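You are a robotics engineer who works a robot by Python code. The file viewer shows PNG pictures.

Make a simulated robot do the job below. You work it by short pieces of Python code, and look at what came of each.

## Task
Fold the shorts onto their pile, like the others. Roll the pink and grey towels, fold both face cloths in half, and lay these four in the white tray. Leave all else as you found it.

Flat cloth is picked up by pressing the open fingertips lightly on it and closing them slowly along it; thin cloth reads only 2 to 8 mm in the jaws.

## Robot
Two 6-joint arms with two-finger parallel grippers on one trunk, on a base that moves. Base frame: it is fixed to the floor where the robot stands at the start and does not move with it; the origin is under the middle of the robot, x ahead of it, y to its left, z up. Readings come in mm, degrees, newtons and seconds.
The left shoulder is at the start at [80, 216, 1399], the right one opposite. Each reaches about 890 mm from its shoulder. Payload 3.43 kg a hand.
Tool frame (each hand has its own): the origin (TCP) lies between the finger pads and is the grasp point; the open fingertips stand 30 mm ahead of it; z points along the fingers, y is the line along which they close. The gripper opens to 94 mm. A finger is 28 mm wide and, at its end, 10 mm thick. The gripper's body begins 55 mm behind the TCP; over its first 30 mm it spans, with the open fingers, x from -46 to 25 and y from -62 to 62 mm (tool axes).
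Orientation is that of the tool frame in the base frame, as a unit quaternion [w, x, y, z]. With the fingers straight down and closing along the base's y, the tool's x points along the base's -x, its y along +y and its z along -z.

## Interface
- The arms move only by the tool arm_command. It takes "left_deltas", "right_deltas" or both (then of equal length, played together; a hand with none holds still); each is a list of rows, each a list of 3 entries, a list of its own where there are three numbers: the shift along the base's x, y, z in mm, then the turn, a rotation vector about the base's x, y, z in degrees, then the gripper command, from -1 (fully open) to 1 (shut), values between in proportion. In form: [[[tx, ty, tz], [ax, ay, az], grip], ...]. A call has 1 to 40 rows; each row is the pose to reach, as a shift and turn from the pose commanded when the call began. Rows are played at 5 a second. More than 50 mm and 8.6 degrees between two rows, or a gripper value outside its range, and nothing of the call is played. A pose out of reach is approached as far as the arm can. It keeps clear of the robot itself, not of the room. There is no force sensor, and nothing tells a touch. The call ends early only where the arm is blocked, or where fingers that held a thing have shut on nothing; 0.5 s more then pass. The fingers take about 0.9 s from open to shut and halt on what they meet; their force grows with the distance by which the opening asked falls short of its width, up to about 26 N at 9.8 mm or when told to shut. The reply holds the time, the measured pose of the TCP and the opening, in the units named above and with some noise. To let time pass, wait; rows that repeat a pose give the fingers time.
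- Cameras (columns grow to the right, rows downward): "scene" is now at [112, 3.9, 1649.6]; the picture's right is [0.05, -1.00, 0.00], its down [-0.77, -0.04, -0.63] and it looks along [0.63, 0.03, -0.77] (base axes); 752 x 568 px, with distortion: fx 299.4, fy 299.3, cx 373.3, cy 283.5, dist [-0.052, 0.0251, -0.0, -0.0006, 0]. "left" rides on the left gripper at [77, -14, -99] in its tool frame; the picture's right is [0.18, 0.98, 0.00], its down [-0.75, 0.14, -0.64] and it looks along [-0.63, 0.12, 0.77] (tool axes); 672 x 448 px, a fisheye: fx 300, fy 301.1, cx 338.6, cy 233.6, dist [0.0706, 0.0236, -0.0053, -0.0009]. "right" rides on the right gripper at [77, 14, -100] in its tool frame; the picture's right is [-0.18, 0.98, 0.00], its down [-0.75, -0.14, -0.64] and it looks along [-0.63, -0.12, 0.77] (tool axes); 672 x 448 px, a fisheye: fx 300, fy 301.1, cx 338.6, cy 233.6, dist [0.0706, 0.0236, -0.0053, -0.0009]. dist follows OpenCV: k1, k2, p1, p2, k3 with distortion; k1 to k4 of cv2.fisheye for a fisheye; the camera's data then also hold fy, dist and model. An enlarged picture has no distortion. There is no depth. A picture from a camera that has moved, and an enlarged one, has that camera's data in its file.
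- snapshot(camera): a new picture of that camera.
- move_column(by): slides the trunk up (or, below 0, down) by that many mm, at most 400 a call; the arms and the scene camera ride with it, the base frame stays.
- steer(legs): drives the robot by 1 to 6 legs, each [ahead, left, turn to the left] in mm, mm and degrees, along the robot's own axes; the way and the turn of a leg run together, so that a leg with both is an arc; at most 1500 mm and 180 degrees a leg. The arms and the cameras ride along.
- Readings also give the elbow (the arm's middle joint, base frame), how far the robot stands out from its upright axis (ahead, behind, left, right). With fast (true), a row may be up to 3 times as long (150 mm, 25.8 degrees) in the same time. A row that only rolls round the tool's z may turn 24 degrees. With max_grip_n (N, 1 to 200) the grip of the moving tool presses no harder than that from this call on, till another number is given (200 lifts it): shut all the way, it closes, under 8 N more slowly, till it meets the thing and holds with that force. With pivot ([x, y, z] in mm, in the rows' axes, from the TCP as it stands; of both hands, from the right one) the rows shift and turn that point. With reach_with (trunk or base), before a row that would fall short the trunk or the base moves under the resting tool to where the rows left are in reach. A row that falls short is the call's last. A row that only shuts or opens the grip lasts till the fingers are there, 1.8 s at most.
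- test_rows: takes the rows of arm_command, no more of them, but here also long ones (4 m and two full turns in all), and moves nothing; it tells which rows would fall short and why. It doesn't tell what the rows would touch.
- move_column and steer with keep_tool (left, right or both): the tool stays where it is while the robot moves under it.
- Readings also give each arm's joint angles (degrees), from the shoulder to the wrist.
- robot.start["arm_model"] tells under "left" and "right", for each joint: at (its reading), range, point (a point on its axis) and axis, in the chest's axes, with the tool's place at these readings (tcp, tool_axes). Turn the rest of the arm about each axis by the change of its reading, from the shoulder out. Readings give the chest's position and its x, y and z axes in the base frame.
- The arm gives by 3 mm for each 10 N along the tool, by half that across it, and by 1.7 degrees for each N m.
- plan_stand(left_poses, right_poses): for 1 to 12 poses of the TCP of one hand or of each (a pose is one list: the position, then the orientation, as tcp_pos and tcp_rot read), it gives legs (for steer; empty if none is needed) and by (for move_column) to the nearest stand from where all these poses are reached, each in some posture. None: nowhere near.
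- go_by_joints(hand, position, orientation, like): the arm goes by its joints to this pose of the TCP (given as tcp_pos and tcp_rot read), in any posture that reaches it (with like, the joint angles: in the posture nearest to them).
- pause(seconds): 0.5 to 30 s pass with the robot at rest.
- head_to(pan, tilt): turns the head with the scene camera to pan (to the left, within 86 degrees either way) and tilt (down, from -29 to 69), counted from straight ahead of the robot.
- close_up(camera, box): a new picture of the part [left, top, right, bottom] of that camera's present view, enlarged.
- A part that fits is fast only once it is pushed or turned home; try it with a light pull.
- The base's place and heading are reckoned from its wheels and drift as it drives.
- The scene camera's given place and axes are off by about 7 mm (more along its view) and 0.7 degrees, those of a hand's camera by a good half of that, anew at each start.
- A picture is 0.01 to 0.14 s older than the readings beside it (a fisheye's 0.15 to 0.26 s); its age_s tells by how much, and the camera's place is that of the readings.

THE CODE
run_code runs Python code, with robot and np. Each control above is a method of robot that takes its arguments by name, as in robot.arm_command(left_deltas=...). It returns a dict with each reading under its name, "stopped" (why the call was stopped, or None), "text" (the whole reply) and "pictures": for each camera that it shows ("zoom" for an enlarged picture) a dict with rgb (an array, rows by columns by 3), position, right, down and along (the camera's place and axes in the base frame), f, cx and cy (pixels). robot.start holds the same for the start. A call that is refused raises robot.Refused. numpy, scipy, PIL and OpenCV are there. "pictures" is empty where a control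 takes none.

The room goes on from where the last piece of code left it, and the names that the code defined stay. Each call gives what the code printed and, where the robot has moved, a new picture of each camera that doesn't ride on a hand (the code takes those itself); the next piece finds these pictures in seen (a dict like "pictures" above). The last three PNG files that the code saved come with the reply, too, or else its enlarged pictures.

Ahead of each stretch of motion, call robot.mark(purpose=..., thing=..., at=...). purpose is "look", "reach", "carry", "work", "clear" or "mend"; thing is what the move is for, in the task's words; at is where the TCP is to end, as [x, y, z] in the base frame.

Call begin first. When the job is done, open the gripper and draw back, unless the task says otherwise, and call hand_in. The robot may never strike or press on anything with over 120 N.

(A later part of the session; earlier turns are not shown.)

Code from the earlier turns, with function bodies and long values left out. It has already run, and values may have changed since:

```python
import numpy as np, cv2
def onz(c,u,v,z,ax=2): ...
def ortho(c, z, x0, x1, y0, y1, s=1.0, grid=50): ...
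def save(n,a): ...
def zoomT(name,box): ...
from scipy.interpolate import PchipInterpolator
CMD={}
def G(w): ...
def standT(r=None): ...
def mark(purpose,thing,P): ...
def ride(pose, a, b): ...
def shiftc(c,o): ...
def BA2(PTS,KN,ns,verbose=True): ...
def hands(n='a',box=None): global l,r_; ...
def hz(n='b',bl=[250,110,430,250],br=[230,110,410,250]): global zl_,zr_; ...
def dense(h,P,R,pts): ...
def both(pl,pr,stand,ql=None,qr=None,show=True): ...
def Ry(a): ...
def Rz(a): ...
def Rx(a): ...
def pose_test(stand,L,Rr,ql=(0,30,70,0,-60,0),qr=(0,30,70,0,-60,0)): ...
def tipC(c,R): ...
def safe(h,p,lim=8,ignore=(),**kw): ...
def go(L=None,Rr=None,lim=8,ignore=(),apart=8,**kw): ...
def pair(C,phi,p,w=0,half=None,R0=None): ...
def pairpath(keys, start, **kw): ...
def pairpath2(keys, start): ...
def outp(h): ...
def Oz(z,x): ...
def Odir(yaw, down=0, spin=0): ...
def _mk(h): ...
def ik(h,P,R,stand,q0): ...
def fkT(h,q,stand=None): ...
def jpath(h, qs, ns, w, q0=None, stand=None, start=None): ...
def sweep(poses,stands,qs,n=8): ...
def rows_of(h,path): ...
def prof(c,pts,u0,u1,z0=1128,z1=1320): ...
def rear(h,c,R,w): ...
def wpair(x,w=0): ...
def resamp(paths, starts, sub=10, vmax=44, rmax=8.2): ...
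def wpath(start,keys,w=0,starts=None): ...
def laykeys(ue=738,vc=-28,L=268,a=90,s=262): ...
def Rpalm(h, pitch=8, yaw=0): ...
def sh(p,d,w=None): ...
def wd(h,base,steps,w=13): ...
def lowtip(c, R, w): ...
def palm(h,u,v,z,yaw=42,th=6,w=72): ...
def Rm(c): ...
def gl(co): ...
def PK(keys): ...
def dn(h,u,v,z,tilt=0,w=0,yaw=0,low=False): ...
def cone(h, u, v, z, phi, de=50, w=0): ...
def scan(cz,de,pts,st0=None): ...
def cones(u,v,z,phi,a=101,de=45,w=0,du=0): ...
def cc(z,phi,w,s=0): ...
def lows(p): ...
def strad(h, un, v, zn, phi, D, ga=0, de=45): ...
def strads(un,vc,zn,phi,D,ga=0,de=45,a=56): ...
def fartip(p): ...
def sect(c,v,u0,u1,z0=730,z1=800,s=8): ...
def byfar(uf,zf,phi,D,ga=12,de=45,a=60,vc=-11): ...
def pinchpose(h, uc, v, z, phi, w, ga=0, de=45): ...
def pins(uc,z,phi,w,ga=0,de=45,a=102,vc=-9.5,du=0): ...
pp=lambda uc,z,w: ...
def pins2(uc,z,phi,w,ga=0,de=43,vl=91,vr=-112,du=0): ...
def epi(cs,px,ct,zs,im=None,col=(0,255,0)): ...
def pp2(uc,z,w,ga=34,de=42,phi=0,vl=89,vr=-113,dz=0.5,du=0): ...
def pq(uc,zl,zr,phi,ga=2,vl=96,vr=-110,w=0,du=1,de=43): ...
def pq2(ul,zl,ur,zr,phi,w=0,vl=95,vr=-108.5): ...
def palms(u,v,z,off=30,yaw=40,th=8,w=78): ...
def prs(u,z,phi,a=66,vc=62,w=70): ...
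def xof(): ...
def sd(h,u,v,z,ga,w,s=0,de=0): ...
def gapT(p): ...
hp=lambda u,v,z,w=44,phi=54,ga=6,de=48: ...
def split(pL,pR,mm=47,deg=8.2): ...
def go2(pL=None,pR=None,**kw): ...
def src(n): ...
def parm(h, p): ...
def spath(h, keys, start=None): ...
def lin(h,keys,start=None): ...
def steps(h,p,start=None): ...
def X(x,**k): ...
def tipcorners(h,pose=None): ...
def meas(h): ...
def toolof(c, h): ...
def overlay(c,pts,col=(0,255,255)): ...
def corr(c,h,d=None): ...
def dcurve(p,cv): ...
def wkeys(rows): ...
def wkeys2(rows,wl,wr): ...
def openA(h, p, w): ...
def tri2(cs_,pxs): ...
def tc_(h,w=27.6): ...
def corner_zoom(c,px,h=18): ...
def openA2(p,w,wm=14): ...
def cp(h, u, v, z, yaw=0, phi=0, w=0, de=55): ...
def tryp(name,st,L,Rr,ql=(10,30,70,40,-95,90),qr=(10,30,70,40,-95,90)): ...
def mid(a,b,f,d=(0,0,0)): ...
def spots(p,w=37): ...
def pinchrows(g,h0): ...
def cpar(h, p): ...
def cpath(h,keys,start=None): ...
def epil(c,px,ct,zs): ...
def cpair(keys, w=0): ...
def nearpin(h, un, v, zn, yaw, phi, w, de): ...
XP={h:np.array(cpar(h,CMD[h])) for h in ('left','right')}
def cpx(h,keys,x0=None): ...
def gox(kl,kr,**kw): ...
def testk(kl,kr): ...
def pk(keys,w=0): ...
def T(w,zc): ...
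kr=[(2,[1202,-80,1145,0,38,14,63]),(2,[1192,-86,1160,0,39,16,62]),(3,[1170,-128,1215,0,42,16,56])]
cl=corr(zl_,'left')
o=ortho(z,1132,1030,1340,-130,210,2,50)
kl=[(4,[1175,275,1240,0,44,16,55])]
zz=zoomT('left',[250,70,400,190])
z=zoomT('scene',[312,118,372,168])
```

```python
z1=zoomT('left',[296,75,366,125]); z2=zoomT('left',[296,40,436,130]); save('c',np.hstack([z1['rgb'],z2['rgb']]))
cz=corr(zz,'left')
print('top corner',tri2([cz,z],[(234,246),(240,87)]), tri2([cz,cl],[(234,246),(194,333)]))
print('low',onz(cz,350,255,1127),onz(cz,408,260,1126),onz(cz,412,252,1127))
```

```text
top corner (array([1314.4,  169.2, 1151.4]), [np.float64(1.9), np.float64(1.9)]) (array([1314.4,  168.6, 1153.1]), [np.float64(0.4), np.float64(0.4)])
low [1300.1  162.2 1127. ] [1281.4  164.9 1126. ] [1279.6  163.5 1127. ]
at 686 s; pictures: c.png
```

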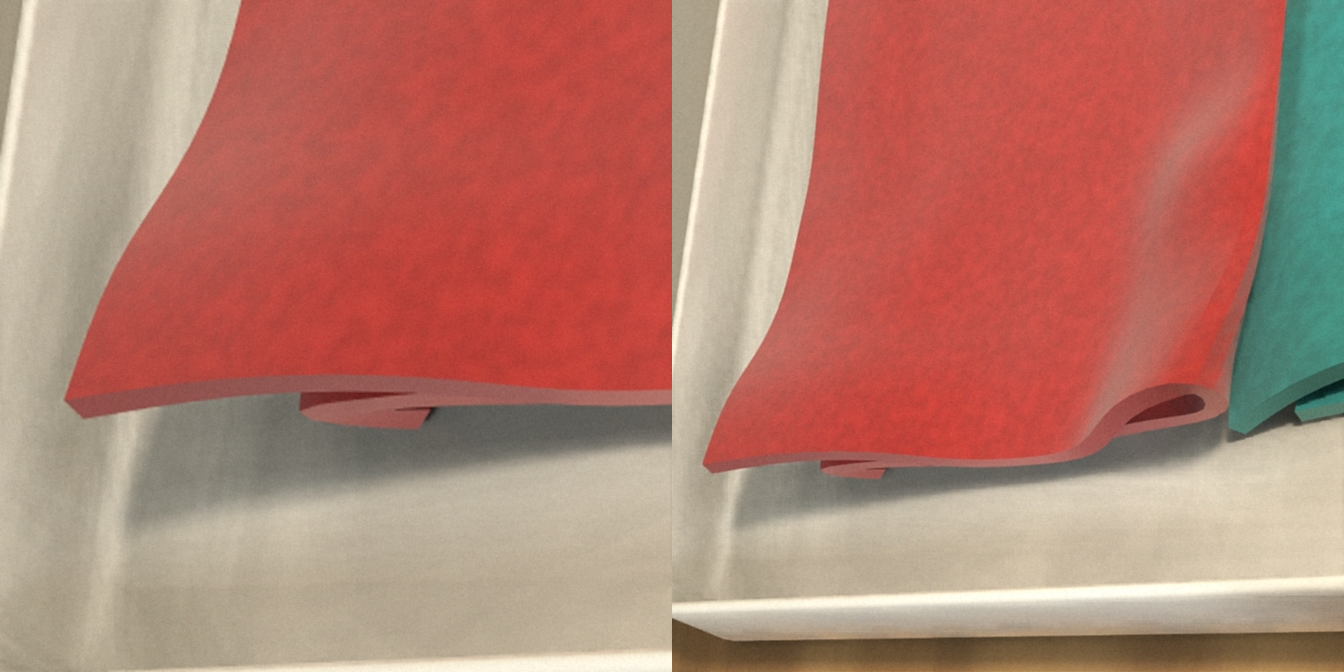

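```python
def zfor(h,zl,yaw,phi,w,de): return zl+(1130-lows(cp(h,1100,0,1130,yaw,phi,w,de))[0])
zL=zfor('left',1129.8,0,32,0,60); zR=zfor('right',1129.8,0,28,0,58); print(zL,zR)
kl=[(5,[1236,105,1190,0,36,4,58]),(3,[1243,68,zL,0,32,0,60]),(4,[1212,68,zL,0,32,0,60])]
kr=[(5,[1120,-25,1185,0,34,4,56]),(3,[1112,22,zR,0,28,0,58]),(4,[1085,22,zR,0,28,0,58])]
testk(kl,kr); both(cpx('left',kl),cpx('right',kr),standT()); print(lows(cp('left',*kl[-1][1])),lows(cp('right',*kr[-1][1])))
```

```text
1135.8999999999999 1135.3
left 12 rows step 49 1.9 short [] 
  q end [ -8.  62.  58.  26. -85.  95.] min [ -8.  62.  42.  26. -96.  87.] max [  9.  70.  73.  40. -78.  95.] dq 6.0 
  near [((1, 7), ('body', 'tray')), ((34, 7), ('body', 'shelf')), ((39, 1), ('body', 'pile'))]
right 12 rows step 29 2.7 short [] 
  q end [  -9.   46.   94.   29. -106.  107.] min [  -9.   46.   84.   29. -106.   92.] max [   6.   56.   94.   38. -100.  107.] dq 3.0 
  near [((4, 7), ('body', 'tray')), ((37, 7), ('body', 'shelf'))]
every row is in reach
  arms apart (49, 11)
[1129.8 1141.4 1167.5 1268. ] [1129.8 1141.9 1170.9 1273.2]
at 686 s; pictures: scene
```

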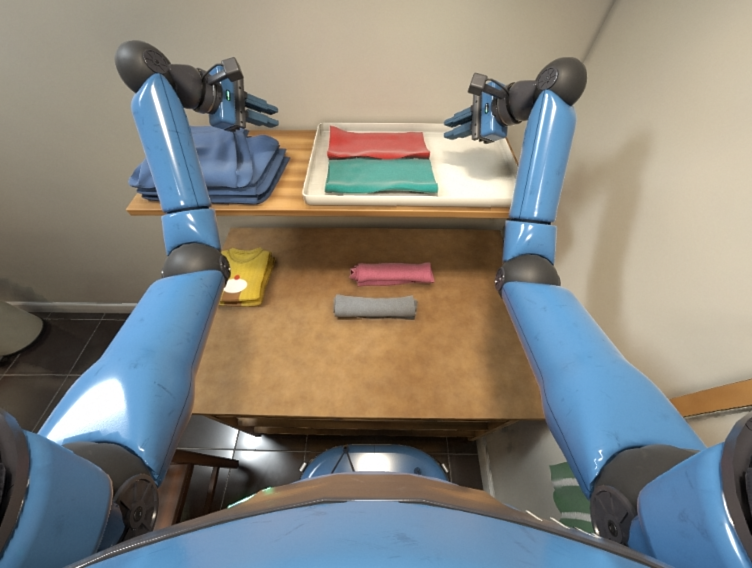

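```python
kl=[(6,[1236,105,1185,0,36,0,58]),(3,[1243,68,zL,0,32,0,60]),(4,[1212,68,zL,0,32,0,60])]
kr=[(6,[1120,-25,1180,0,34,0,56]),(3,[1112,22,zR,0,28,0,58]),(4,[1085,22,zR,0,28,0,58])]
mark('mend','red face cloth',cp('left',*kl[-1][1])[0])
r=gox(kl,kr,ignore=[('body','tray')])
hands('a'); z=zoomT('scene',[305,110,455,205]); save('z',z['rgb'])
```

```text
left 13 rows step 41 1.8 short [] 
  q end [ -8.  62.  58.  26. -85.  95.] min [ -8.  62.  42.  26. -96.  86.] max [ 10.  70.  73.  41. -78.  95.] dq 6.0 
  near [((1, 8), ('body', 'tray')), ((34, 8), ('body', 'shelf')), ((36, 2), ('body', 'pile'))]
right 13 rows step 27 2.7 short [] 
  q end [  -9.   46.   94.   29. -106.  107.] min [  -9.   46.   84.   29. -106.   92.] max [   6.   56.   94.   39. -100.  107.] dq 3.0 
  near [((4, 8), ('body', 'tray')), ((37, 8), ('body', 'shelf'))]
  arms apart (49, 12)
left [1195.5   71.8 1163.1] err [ 0.2 -0.5  0.4] rot 0.4 w 0.0 q [ -8.  62.  58.  26. -85.  95.]
right [1069.8   16.3 1163.4] err [-0.5 -0.3  0.4] rot 0.4 w 0.0 q [  -9.   46.   94.   29. -106.  107.]
stand [ 395.7   46.1    0.  1319.6] t 688.7 stopped None
at 689 s; pictures: scene, a.png, z.png
```

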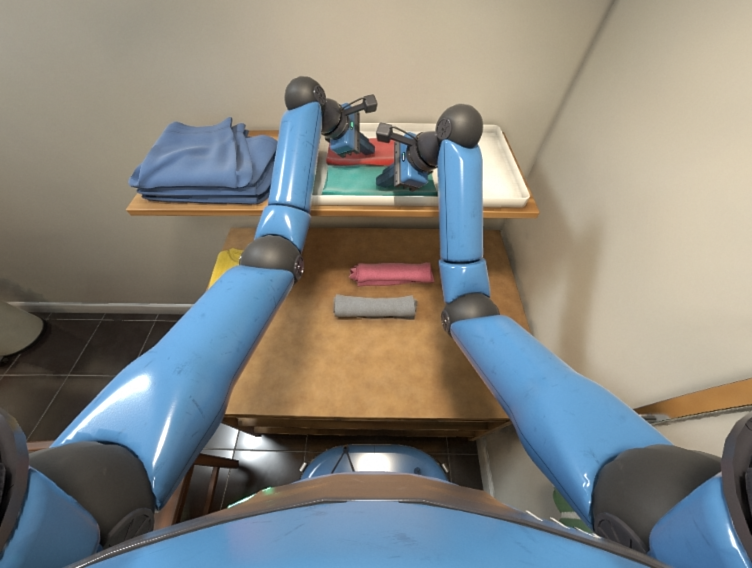

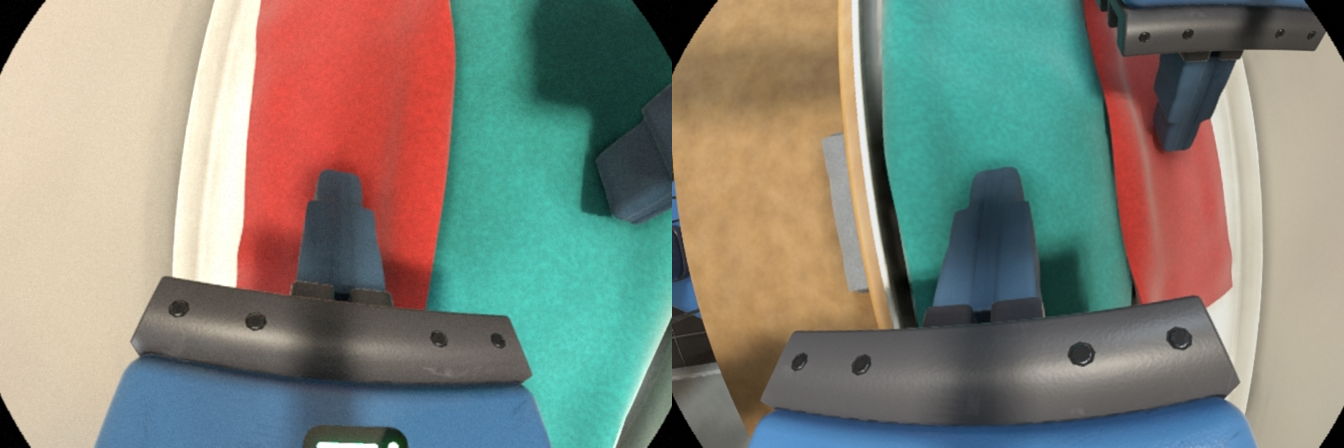

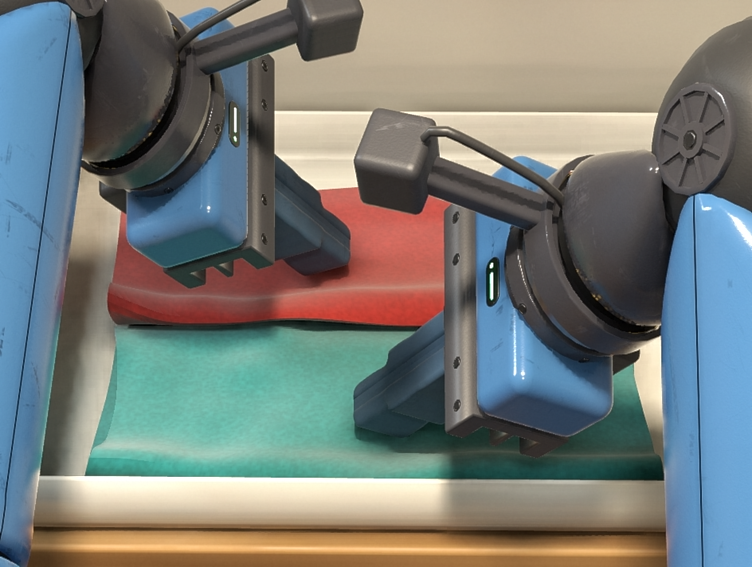

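```python
kl=[(2,[1210,76,1165,0,35,0,59]),(3,[1190,165,1220,0,41,0,56]),(3,[1160,270,1240,0,45,0,54])]
kr=[(2,[1085,14,1165,0,33,0,56]),(3,[1075,-70,1205,0,42,10,52]),(3,[1050,-160,1220,0,48,30,50])]
mark('clear','red face cloth',cp('left',*kl[-1][1])[0])
r=gox(kl,kr,ignore=[('body','tray')])
hands('a'); z=zoomT('scene',[305,110,455,205]); save('z',z['rgb']); hz('b',[290,30,450,150],[300,60,460,190])
```

```text
left 8 rows step 41 2.4 short [] 
  q end [  14.   58.   81.   46. -100.   86.] min [  -8.   58.   60.   26. -100.   86.] max [ 14.  63.  81.  46. -86.  95.] dq 5.0 
  near [((12, 0), ('body', 'tray')), ((39, 4), ('body', 'pile'))]
right 8 rows step 36 3.5 short [] 
  q end [  17.   43.  109.   55. -107.   94.] min [  -8.   43.   96.   30. -107.   94.] max [  17.   47.  109.   55. -105.  107.] dq 5.0 
  near [((21, 0), ('body', 'tray'))]
  arms apart (53, 0)
left [1138.6  277.1 1262.1] err [ 0.5 -0.5  0.2] rot 0.1 w 0.0 q [  14.   58.   81.   46. -100.   86.]
right [1027.6 -170.2 1240. ] err [ 0.2 -0.5 -0.3] rot 0.2 w 29.8 q [  17.   43.  109.   55. -107.   94.]
stand [ 396.5   46.     0.  1319.5] t 690.9 stopped None
at 691 s; pictures: scene, a.png, z.png, b.png
```

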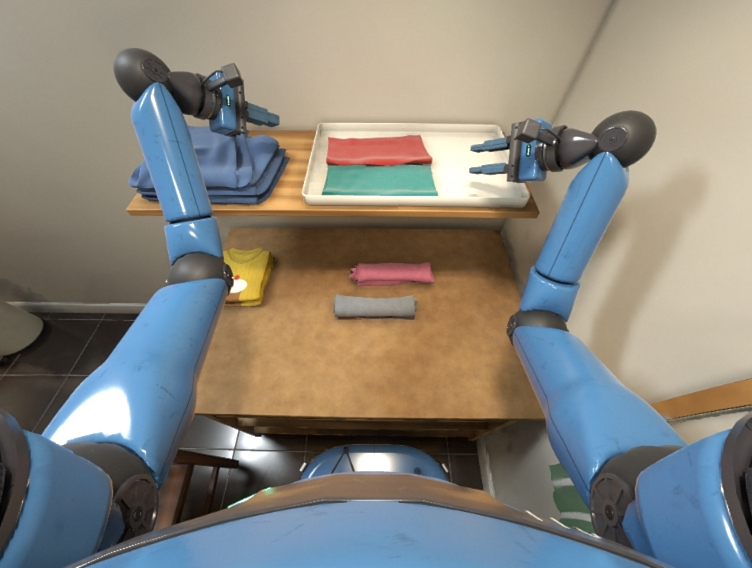

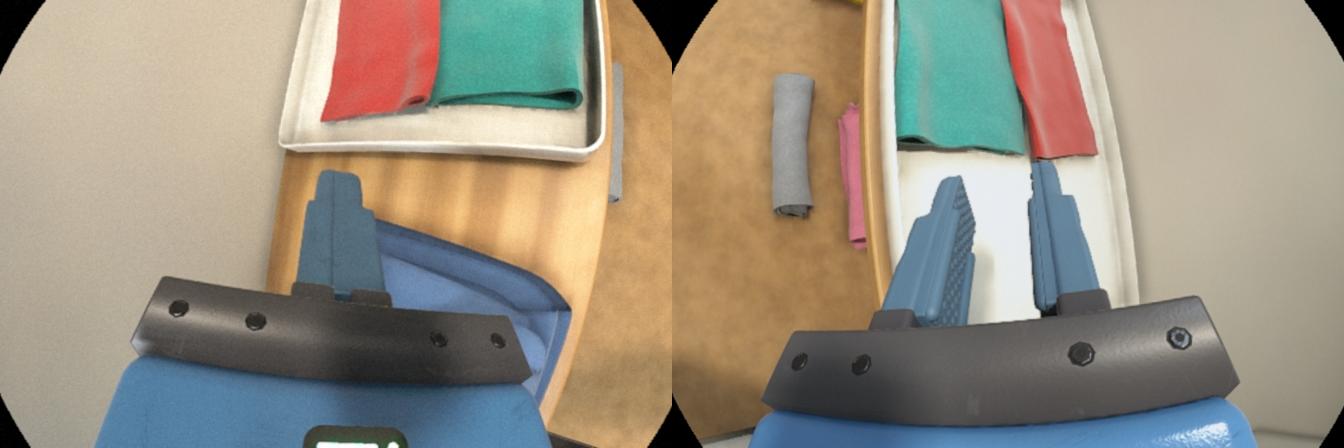

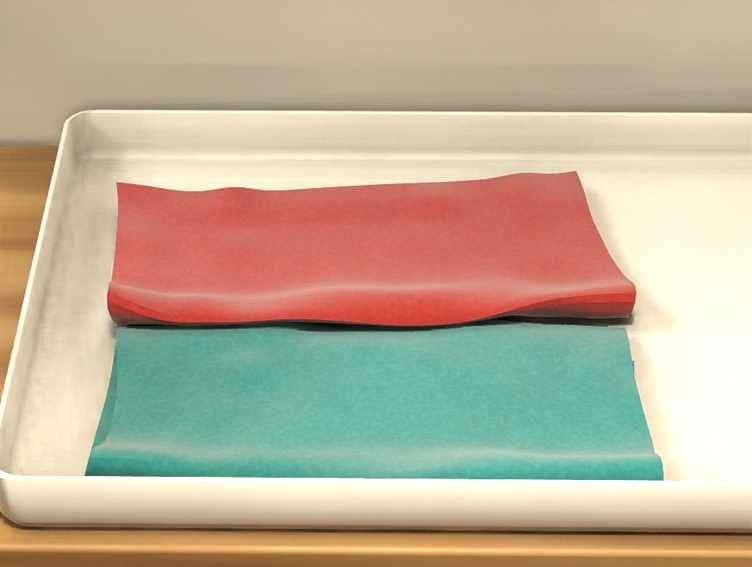

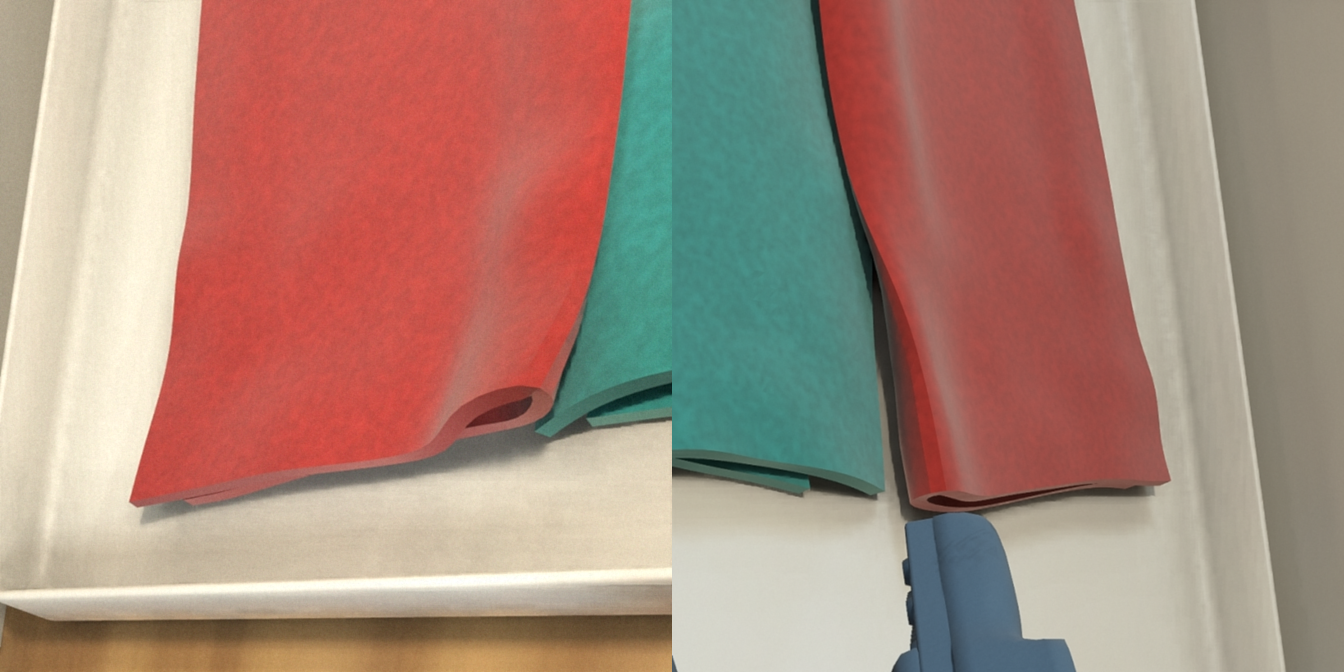

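```python
zs=zoomT('scene',[320,245,450,335]); o=ortho(zs,765,900,1180,-180,210,2,50); save('o',o)
zz=zoomT('right',[80,60,220,260]); save('c',zz['rgb'])
st=standT()
for name,pp,q0 in [("B' far",cp('right',1175,-238,1128,-90,0,20,62),(0,60,70,0,-60,170)),("B' near",cp('right',1175,-150,1128,-90,0,20,62),(0,60,70,0,-60,170)),
   ("B' far 75",cp('right',1175,-238,1128,-90,0,20,75),(0,60,70,0,-60,170)),
   ('A far',cp('right',1175,-238,1128,90,0,20,108),(0,60,70,0,-60,0)),('A near',cp('right',1175,-150,1128,90,0,20,108),(0,60,70,0,-60,0)),
   ('pick grey',cp('right',972,46,744,0,0,90,62),(0,30,70,20,-90,110)),('pick pink',cp('right',1103,-3,744,0,0,90,62),(0,30,70,20,-90,110)),
   ('pick grey A',cp('right',972,46,744,0,0,90,108),(0,30,70,20,-90,110)),('pick pink A',cp('right',1103,-3,744,0,10,90,108),(0,30,70,20,-90,110))]:
    tryp(name,st,None,pp,qr=q0)
```

```text
B' far (np.float64(396.4811602428818), np.float64(46.0084728333624), 0.0, np.float64(1319.4999999999998))
  right [   7.   60.   69.    3. -101.  175.] 15.3 [(37, 'body', 'tray'), (70, 'body', 'shelf')]
B' near (np.float64(396.4811602428818), np.float64(46.0084728333624), 0.0, np.float64(1319.4999999999998))
  right [  -2.   59.   70.   -1. -101.  181.] 41.9 [(37, 'body', 'tray'), (70, 'body', 'shelf')]
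B' far 75 (np.float64(396.4811602428818), np.float64(46.0084728333624), 0.0, np.float64(1319.4999999999998))
  right [   6.   72.   46.    2. -103.  175.] 14.2 [(51, 'body', 'tray'), (84, 'body', 'shelf')]
A far (np.float64(396.4811602428818), np.float64(46.0084728333624), 0.0, np.float64(1319.4999999999998))
  right [   6.   63.   63.    2. -108.   -5.] 0.0 [(47, 'body', 'tray'), (80, 'body', 'shelf')]
A near (np.float64(396.4811602428818), np.float64(46.0084728333624), 0.0, np.float64(1319.4999999999998))
  right [  -2.   63.   64.   -1. -109.    2.] 0.0 [(47, 'body', 'tray'), (80, 'body', 'shelf')]
pick grey (np.float64(396.4811602428818), np.float64(46.0084728333624), 0.0, np.float64(1319.4999999999998))
  right [-13.  26.  60.  28. -81. 100.] 0.0 [(8, 'body', 'greyroll'), (16, 'body', 'pinkroll')]
pick pink (np.float64(396.4811602428818), np.float64(46.0084728333624), 0.0, np.float64(1319.4999999999998))
  right [ -6.  54.  14.  30. -67.  84.] 43.5 [(8, 'body', 'pinkroll'), (31, 'fore', 'shelf')]
pick grey A (np.float64(396.4811602428818), np.float64(46.0084728333624), 0.0, np.float64(1319.4999999999998))
  right [-31.  47.  25. -16. -81. 125.] 0.0 [(18, 'body', 'greyroll'), (23, 'body', 'pinkroll')]
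pick pink A (np.float64(396.4811602428818), np.float64(46.0084728333624), 0.0, np.float64(1319.4999999999998))
  right [-23.  54.  14. -22. -68. 123.] 50.0 [(17, 'body', 'pinkroll'), (23, 'body', 'greyroll')]
at 691 s; pictures: o.png, c.png
```

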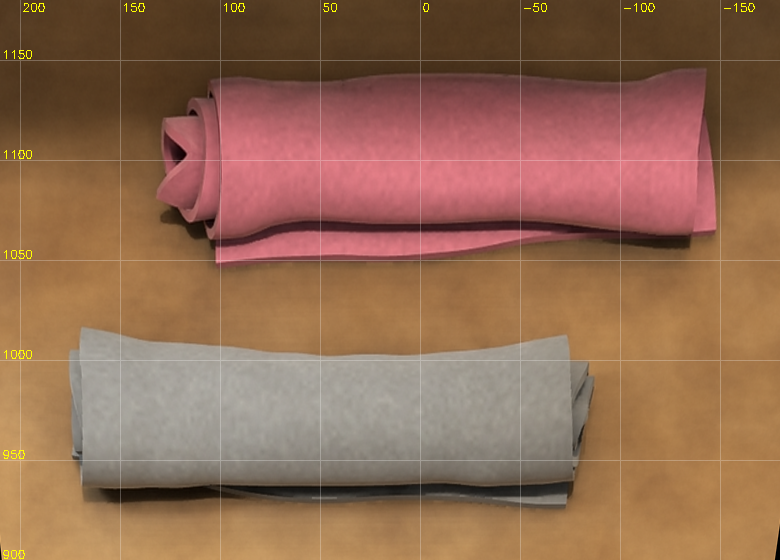

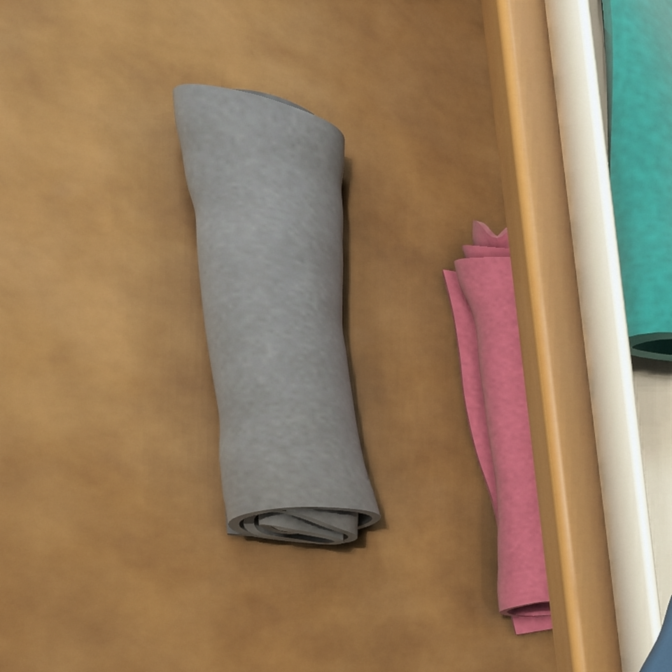

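```python
def rp(u,v,z,yaw,a,w,de):
    R=Ry(-a)@Rz(yaw)@Odir(90,de,0)
    return [np.array([u,v,z],float)-R@np.array([0,0,30.]),R,w]
P,R,w=CMD['right']; RX=np.array([*(P+R@np.array([0,0,30.])),0,48,w,50]); print(np.abs(rp(*RX)[1]-R).max(),RX)
def rpx(keys,x0=None):
    x0=RX if x0 is None else x0; ts=np.cumsum([0]+[k[0] for k in keys])
    Xs=PchipInterpolator(ts,np.array([x0]+[k[1] for k in keys],float))(np.arange(1,ts[-1]+1))
    return [rp(*x) for x in Xs]
IG=[('body','tray'),('body','greyroll'),('tip','greyroll'),('finger','greyroll')]
def testr(pR,pL=None,ign=IG):
    print(safe('right',pR,8,ign))
    if pL: print(safe('left',pL,8,ign))
    both(pL or [CMD['left']],pR,standT())
    n=max(len(pL or []),len(pR))
    d={h+'_deltas':rows_of(h,(p+[p[-1]]*(n-len(p)))[:40]) for h,p in (('left',pL),('right',pR)) if p}
    print(robot.test_rows(**d)['text'][:500])
kr=[(3,[965,-135,1195,12,56,45,56]),(4,[930,-80,1075,60,54,70,76]),(5,[945,0,930,135,26,88,98]),(4,[970,50,835,180,3,90,108])]
kl=[(4,[1010,285,1235,0,53,20,50]),(4,[940,310,1140,0,54,50,50]),(5,[880,345,1020,0,40,80,52])]
pR=rpx(kr); pL=cpx('left',kl); testr(pR,pL)
```

```text
2.220446049250313e-16 [1044.6 -150.5 1224.9    0.    48.    30.    50. ]
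right 16 rows step 40 16.1 short [(3, 15), (4, 26), (5, 17)] 
  q end [-17.  25.  80.  16. -97. -70.] min [ -24.    8.   80.  -15. -120.  -70.] max [ 18.  39. 139.  55. -95.  93.] dq 16.0 
  near [((18, 15), ('fore', 'shelf')), ((38, 15), ('fore', 'tray'))]
False
left 13 rows step 47 4.4 short [] 
  q end [  38.   11.  124.   61. -114.   75.] min [  16.   11.   94.   50. -114.   75.] max [  38.   52.  127.   66. -103.   94.] dq 10.0 
  near [((40, 0), ('body', 'pile'))]
True
  arms apart (254, 10)
right hand would fall short: row 4, 5, 6, 7 (row 4: joint 5 at its end (1 is at the shoulder); short by 12.0 mm and 5.0 degrees; another posture of the arm reaches the last pose; with reach_with the robot looks for a place from which the rows are in reach)
at 691 s; pictures: scene
```

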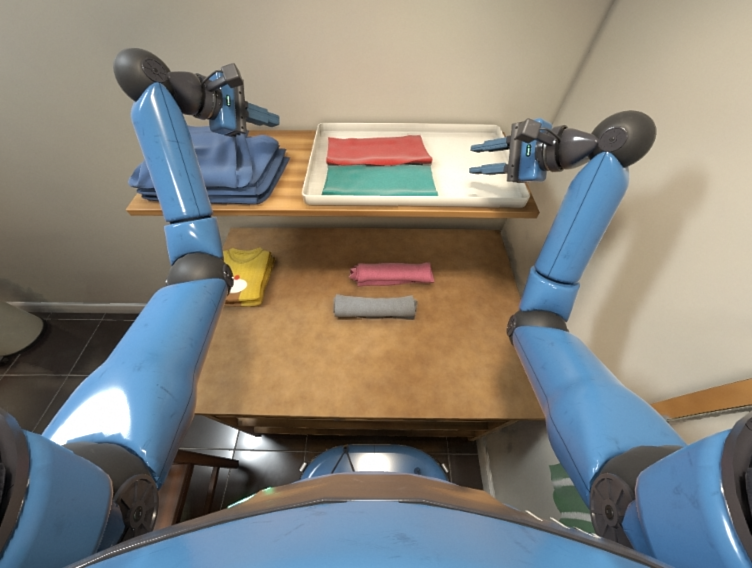

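```python
kr=[(3,[965,-135,1195,8,60,45,60]),(4,[935,-85,1075,45,64,70,88]),(5,[945,0,925,130,34,88,104]),(4,[968,50,822,180,8,90,108])]
pR=rpx(kr); testr(pR,pL)
```

```text
right 16 rows step 41 19.3 short [] 
  q end [-18.  22.  84.  15. -92. -71.] min [ -27.   -4.   84.  -26. -108.  -71.] max [ 17.  38. 145.  53. -71.  93.] dq 20.0 
  near [((44, 15), ('fore', 'shelf'))]
True
left 13 rows step 47 4.4 short [] 
  q end [  38.   11.  124.   61. -114.   75.] min [  16.   11.   94.   50. -114.   75.] max [  38.   52.  127.   66. -103.   94.] dq 10.0 
  near [((40, 0), ('body', 'pile'))]
True
  arms apart (261, 0)
every row is in reach
at 691 s; pictures: scene
```

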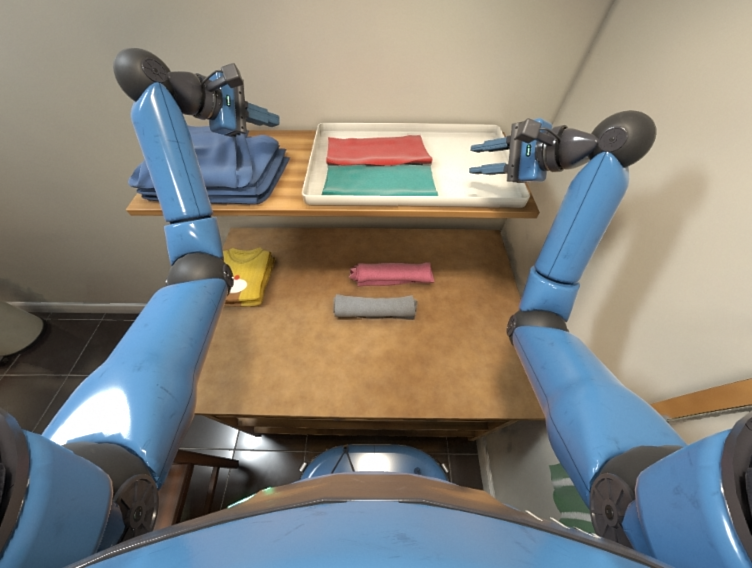

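```python
def gor(kr,kl=None,ign=IG,**kw):
    global RX
    pR=rpx(kr); pL=cpx('left',kl) if kl else None
    r=go(pL,pR,ignore=ign,**kw)
    RX=np.array(kr[-1][1],float)
    if kl: XP['left']=np.array(kl[-1][1],float)
    return r
kr=[(3,[965,-135,1195,8,60,45,60]),(5,[935,-85,1075,45,64,70,88]),(6,[945,0,925,130,34,88,104]),(5,[968,50,822,180,8,90,108])]
kl=[(5,[1010,285,1235,0,54,20,50]),(4,[940,310,1140,0,55,50,50]),(6,[880,345,1020,0,42,80,52])]
mark('reach','grey towel',rp(970,50,746,180,0,90,108)[0])
r=gor(kr,kl,fast=True)
hands('a'); zz=zoomT('right',[200,0,480,330]); save('c',zz['rgb'])
```

```text
left 15 rows step 37 3.5 short [] 
  q end [  38.   10.  124.   61. -113.   73.] min [  16.   10.   92.   49. -113.   73.] max [  38.   53.  128.   66. -102.   93.] dq 9.0 
  near [((40, 1), ('body', 'pile'))]
right 19 rows step 36 16.4 short [] 
  q end [-18.  22.  84.  15. -92. -71.] min [ -27.   -4.   84.  -25. -108.  -71.] max [ 17.  37. 145.  53. -71.  93.] dq 17.0 
  near [((44, 18), ('fore', 'shelf'))]
  arms apart (261, 0)
left [ 858.9  353.2 1043.7] err [-0.6 -0.6  0.9] rot 0.4 w 80.0 q [  38.   10.  125.   61. -112.   74.]
right [964.   39.5 850.5] err [-0.  -1.2  0.2] rot 0.2 w 90.5 q [-18.  22.  83.  15. -92. -72.]
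stand [ 395.4   46.1    0.  1319.5] t 695.3 stopped None
at 695 s; pictures: scene, a.png, c.png
```

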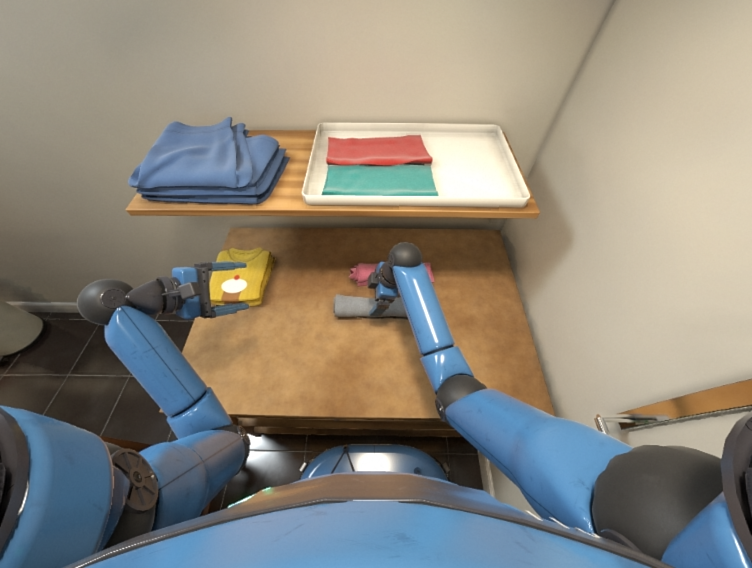

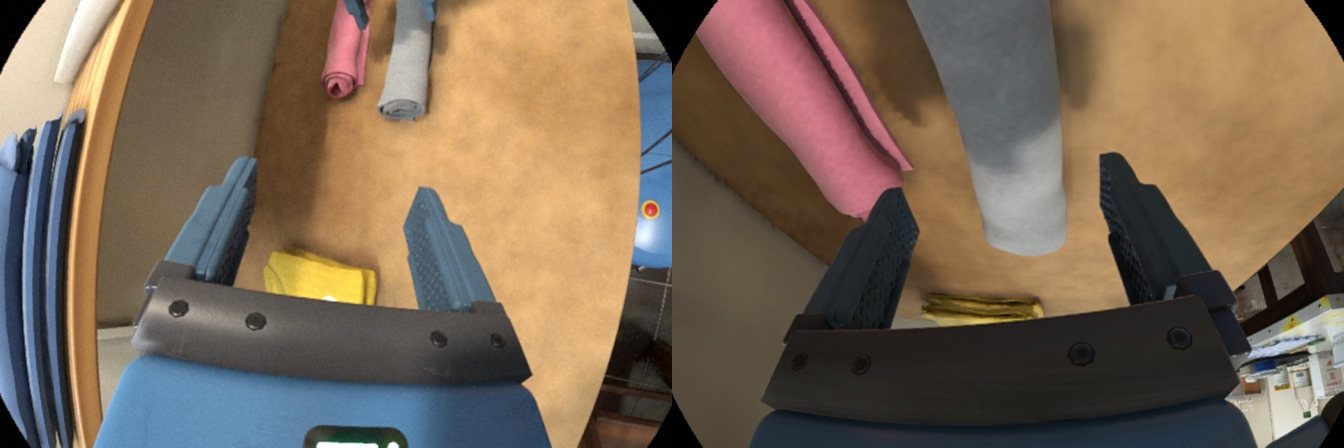

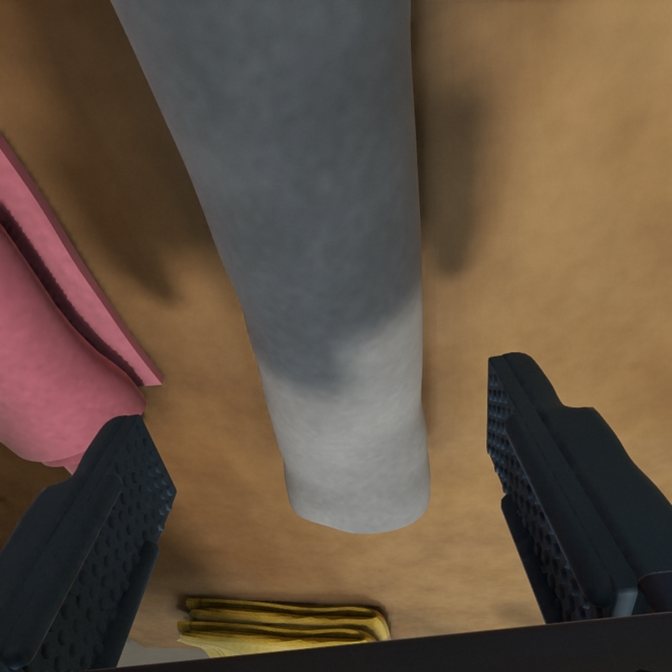

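```python
print([onz(zz,*p,760).round(1) for p in [(112,0),(190,180),(245,315),(410,0),(419,180),(422,315)]])
g=[971,52,746.5,180,0]
kg=[(4,g+[90,108]),(1,g+[70,108]),(1,g+[50,108]),(1,g+[32,108]),(1,g+[15,108]),(1,g+[15,108])]
print(lows(rp(*kg[0][1])))
kc=[(2,[968,50,785,180,2,15,108]),(3,[945,0,880,180,22,15,108]),(4,[925,-80,1040,180,52,15,106]),(3,[938,-125,1165,180,62,15,104]),(3,[985,-140,1255,176,60,15,104]),(4,[1095,-158,1262,138,35,15,108]),(4,[1172,-172,1215,92,6,15,108]),(3,[1175,-205,1160,90,1,15,108]),(3,[1175,-238,1131,90,0,15,108])]
pR=rpx(kg+kc); testr(pR)
```

```text
[array([1005.4,  -29.7,  760. ]), array([1003.4,    8.8,  760. ]), array([1002.4,   55.6,  760. ]), array([940.1, -19.9, 760. ]), array([939.2,  17.1, 760. ]), array([939.3,  62. , 760. ])]
[742.5 761.2 819.6 845.4]
right 38 rows step 45 17.2 short [(20, 5)] 
  q end [   6.   66.   58.    2. -106.   -5.] min [ -17.    1.   58.    1. -113.  -89.] max [  6.  70. 147.  22. -83.  -2.] dq 14.0 
  near [((25, 3), ('body', 'greyroll')), ((29, 3), ('body', 'pinkroll'))]
False
  arms apart (261, 0)
right hand would fall short: row 21 (row 21: joint 3 at its end (1 is at the shoulder); short by 20.0 mm and 1.0 degrees; another posture of the arm reaches the last pose; with reach_with the robot looks for a place from which the rows are in reach)
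at 695 s; pictures: scene
```

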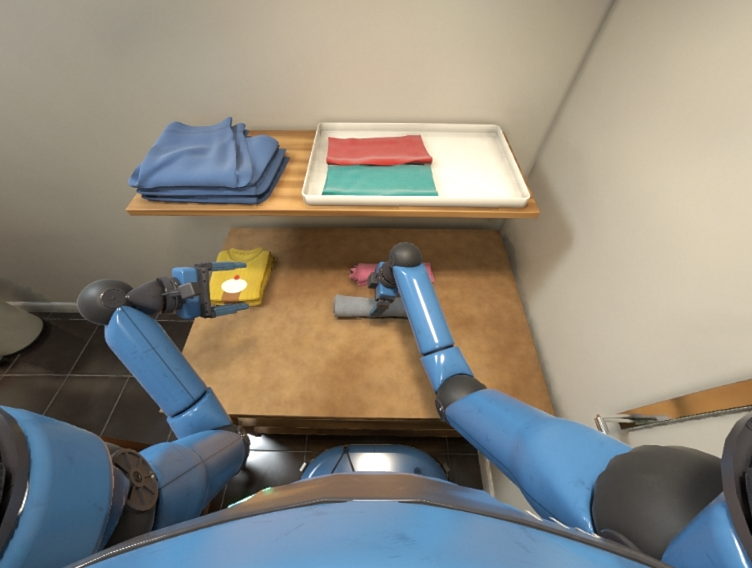

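```python
kc=[(2,[968,50,785,180,2,15,108]),(3,[950,40,880,180,22,15,108]),(4,[935,20,1040,180,50,15,106]),(3,[946,0,1165,180,59,15,104]),(3,[992,-45,1255,176,58,15,104]),(4,[1098,-125,1262,138,35,15,108]),(4,[1172,-172,1215,92,6,15,108]),(3,[1175,-205,1160,90,1,15,108]),(3,[1175,-238,1131,90,0,15,108])]
pR=rpx(kg+kc); testr(pR)
```

```text
right 38 rows step 42 17.2 short [] 
  q end [   6.   66.   58.    2. -106.   -5.] min [ -24.    6.   58.   -6. -114.  -81.] max [  6.  70. 141.  17. -83.  -2.] dq 13.0 
  near [((25, 3), ('body', 'greyroll')), ((29, 3), ('body', 'pinkroll'))]
True
  arms apart (261, 0)
every row is in reach
at 695 s; pictures: scene
```

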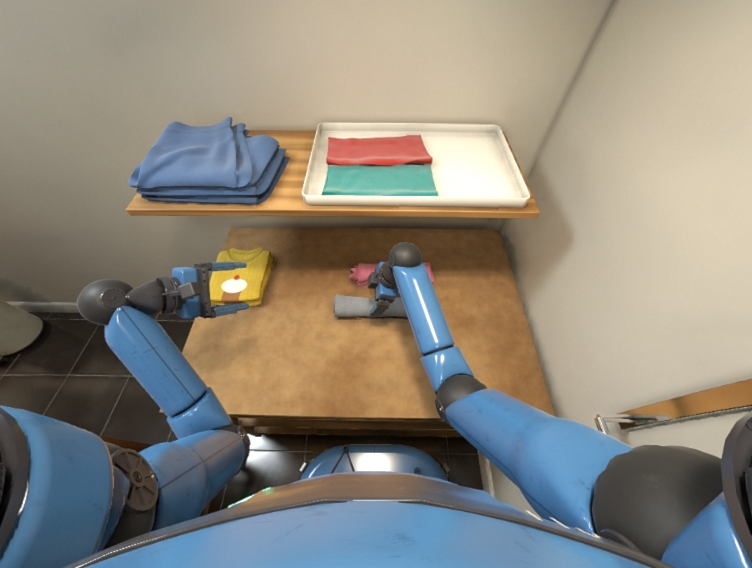

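```python
kg=[(4,g+[90,108]),(1,g+[66,108]),(1,g+[42,108]),(1,g+[15,108]),(1,g+[15,108])]
mark('reach','grey towel',rp(*kg[0][1])[0])
r=gor(kg)
hands('a'); z=zoomT('scene',[320,250,440,340]); save('z',z['rgb'])
```

```text
right 8 rows step 31 3.3 short [] 
  q end [-17.  28.  61.  17. -83. -75.] min [-17.  24.  61.  16. -89. -75.] max [-17.  28.  75.  17. -83. -72.] dq 7.0 
  near [((25, 3), ('body', 'greyroll')), ((29, 3), ('body', 'pinkroll'))]
  arms apart (261, 0)
left [ 859.1  353.2 1043.5] err [-0.4 -0.5  0.7] rot 0.3 w 80.0 q [  38.   10.  125.   61. -112.   74.]
right [971.2  42.2 775.7] err [ 0.2 -0.5  0.7] rot 0.1 w 23.2 q [-17.  28.  61.  17. -84. -75.]
stand [ 395.7   46.2    0.  1319.6] t 698.9 stopped None
at 699 s; pictures: scene, a.png, z.png
```

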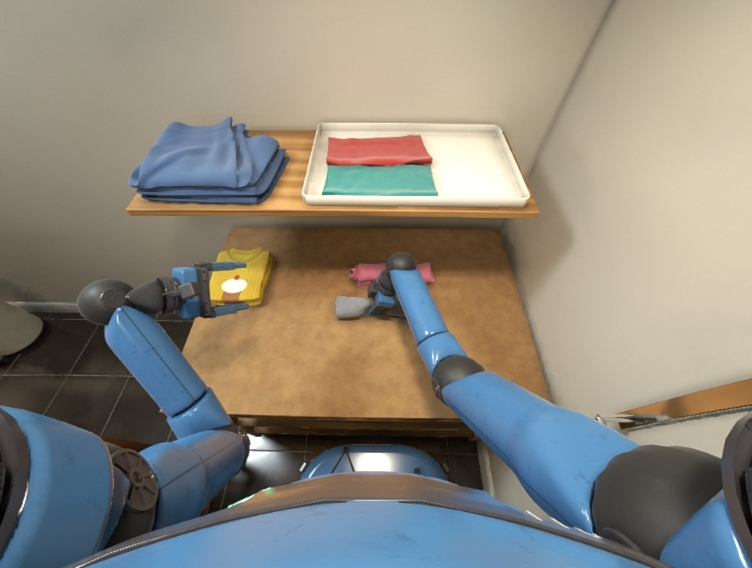

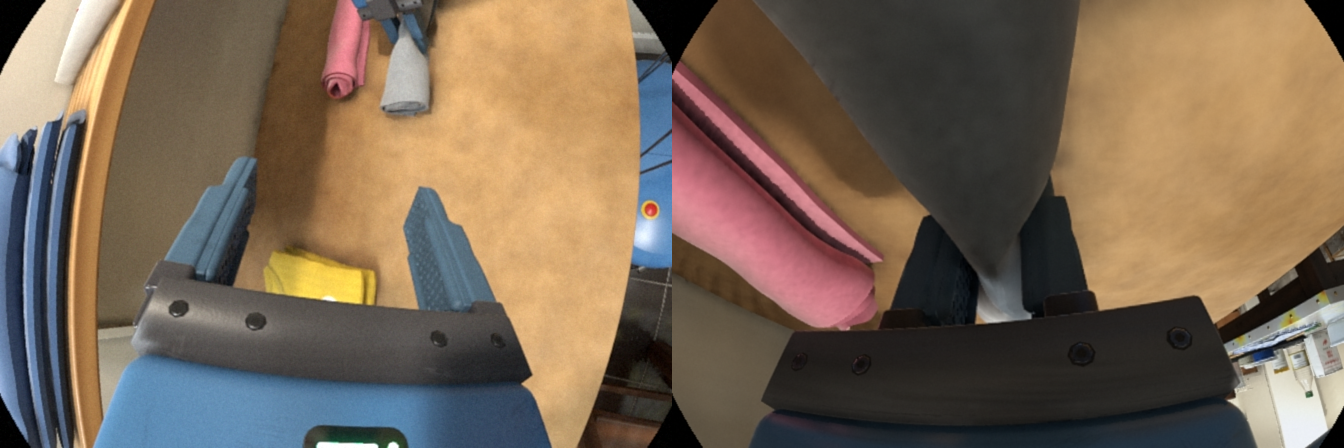

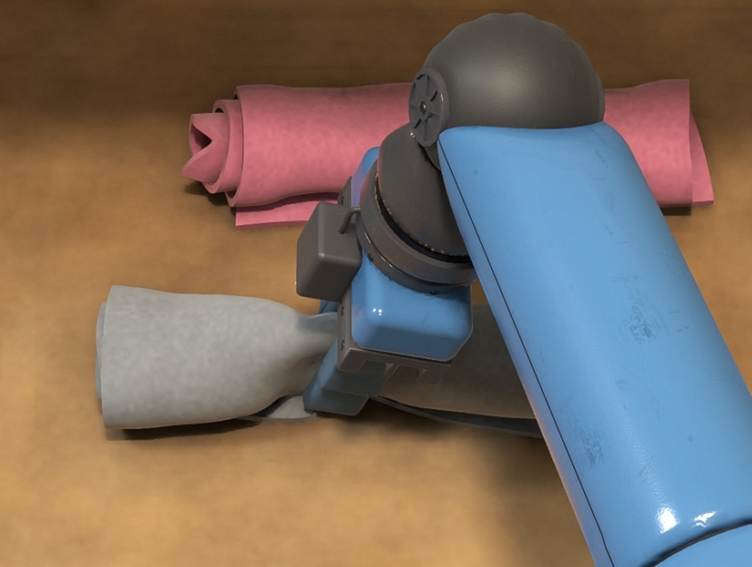

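```python
mark('carry','grey towel',rp(*kc[-1][1])[0])
r=gor(kc[:2],fast=True)
hands('a'); z=zoomT('scene',[300,235,460,345]); save('z',z['rgb']); zz=zoomT('left',[300,0,480,160]); save('c',zz['rgb'])
```

```text
right 5 rows step 38 9.3 short [] 
  q end [-19.  13. 105.  10. -91. -72.] min [-19.  13.  65.  10. -93. -74.] max [-17.  27. 105.  17. -86. -71.] dq 12.0 
  near [((42, 0), ('body', 'greyroll'))]
  arms apart (261, 0)
left [ 860.   353.4 1043.1] err [ 0.5 -0.3  0.3] rot 0.3 w 80.0 q [  38.   10.  125.   61. -112.   74.]
right [940.3  29.9 906.4] err [ 1.  -0.9 -0.1] rot 0.4 w 22.6 q [-19.  13. 105.  10. -92. -72.]
stand [ 396.8   46.4    0.  1319.5] t 700.5 stopped None
at 702 s; pictures: scene, a.png, z.png, c.png
```

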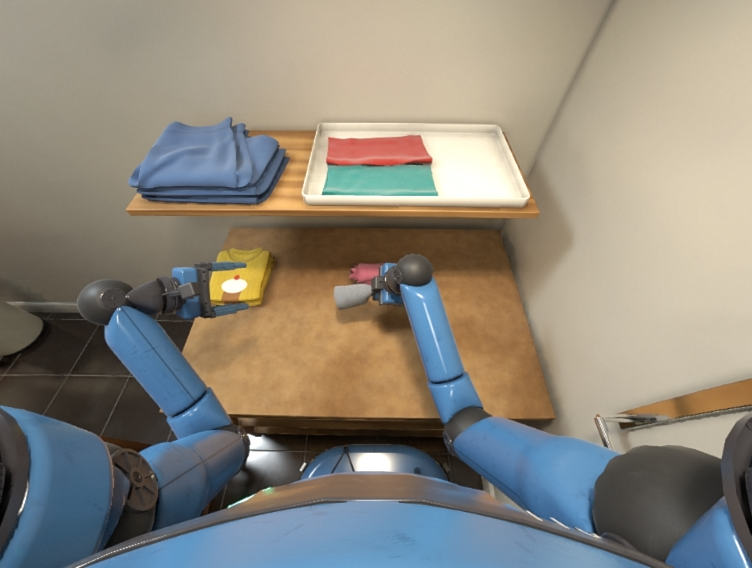

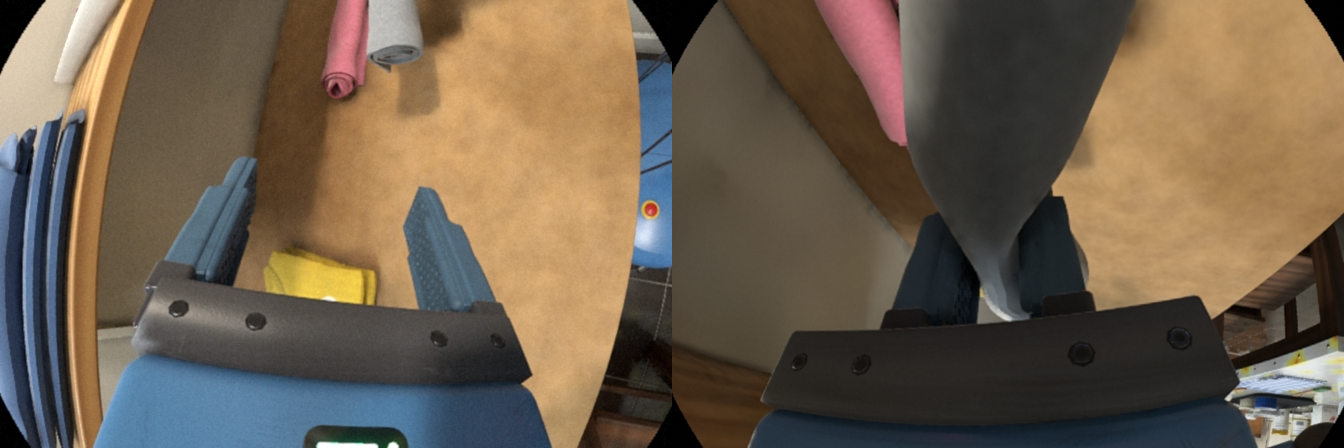

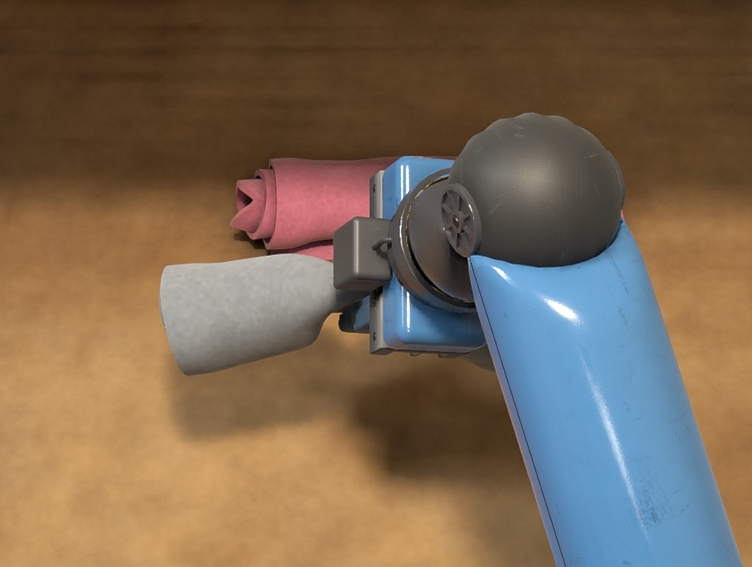

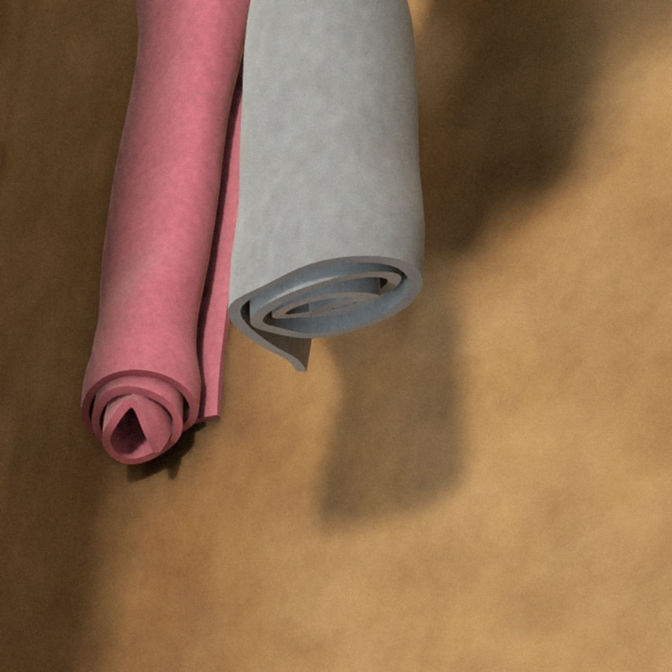

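```python
k2=[(4,[935,20,1040,180,50,15,106]),(3,[944,0,1165,180,59,15,104]),(3,[990,-45,1258,176,58,15,104]),(5,[1098,-125,1265,138,35,15,108]),(6,[1175,-172,1215,90,6,15,108])]
r=gor(k2,fast=True)
hands('a'); z=zoomT('scene',[400,90,560,215]); save('z',z['rgb'])
```

```text
right 21 rows step 43 10.8 short [(9, 2)] 
  q end [   0.   70.   65.    0. -111.   -0.] min [ -24.    6.   65.   -6. -115.  -80.] max [  2.  70. 142.  16. -87.  -0.] dq 9.0 
  near []
  arms apart (261, 0)
left [ 859.8  353.3 1042.9] err [ 0.3 -0.4  0.1] rot 0.3 w 80.0 q [  38.   10.  125.   61. -112.   73.]
right [1163.2 -172.7 1242.4] err [ 0.4 -0.7 -0. ] rot 0.4 w 22.0 q [   0.   70.   66.   -0. -111.   -0.]
stand [ 396.6   46.3    0.  1319.5] t 706.3 stopped None
at 708 s; pictures: scene, a.png, z.png
```

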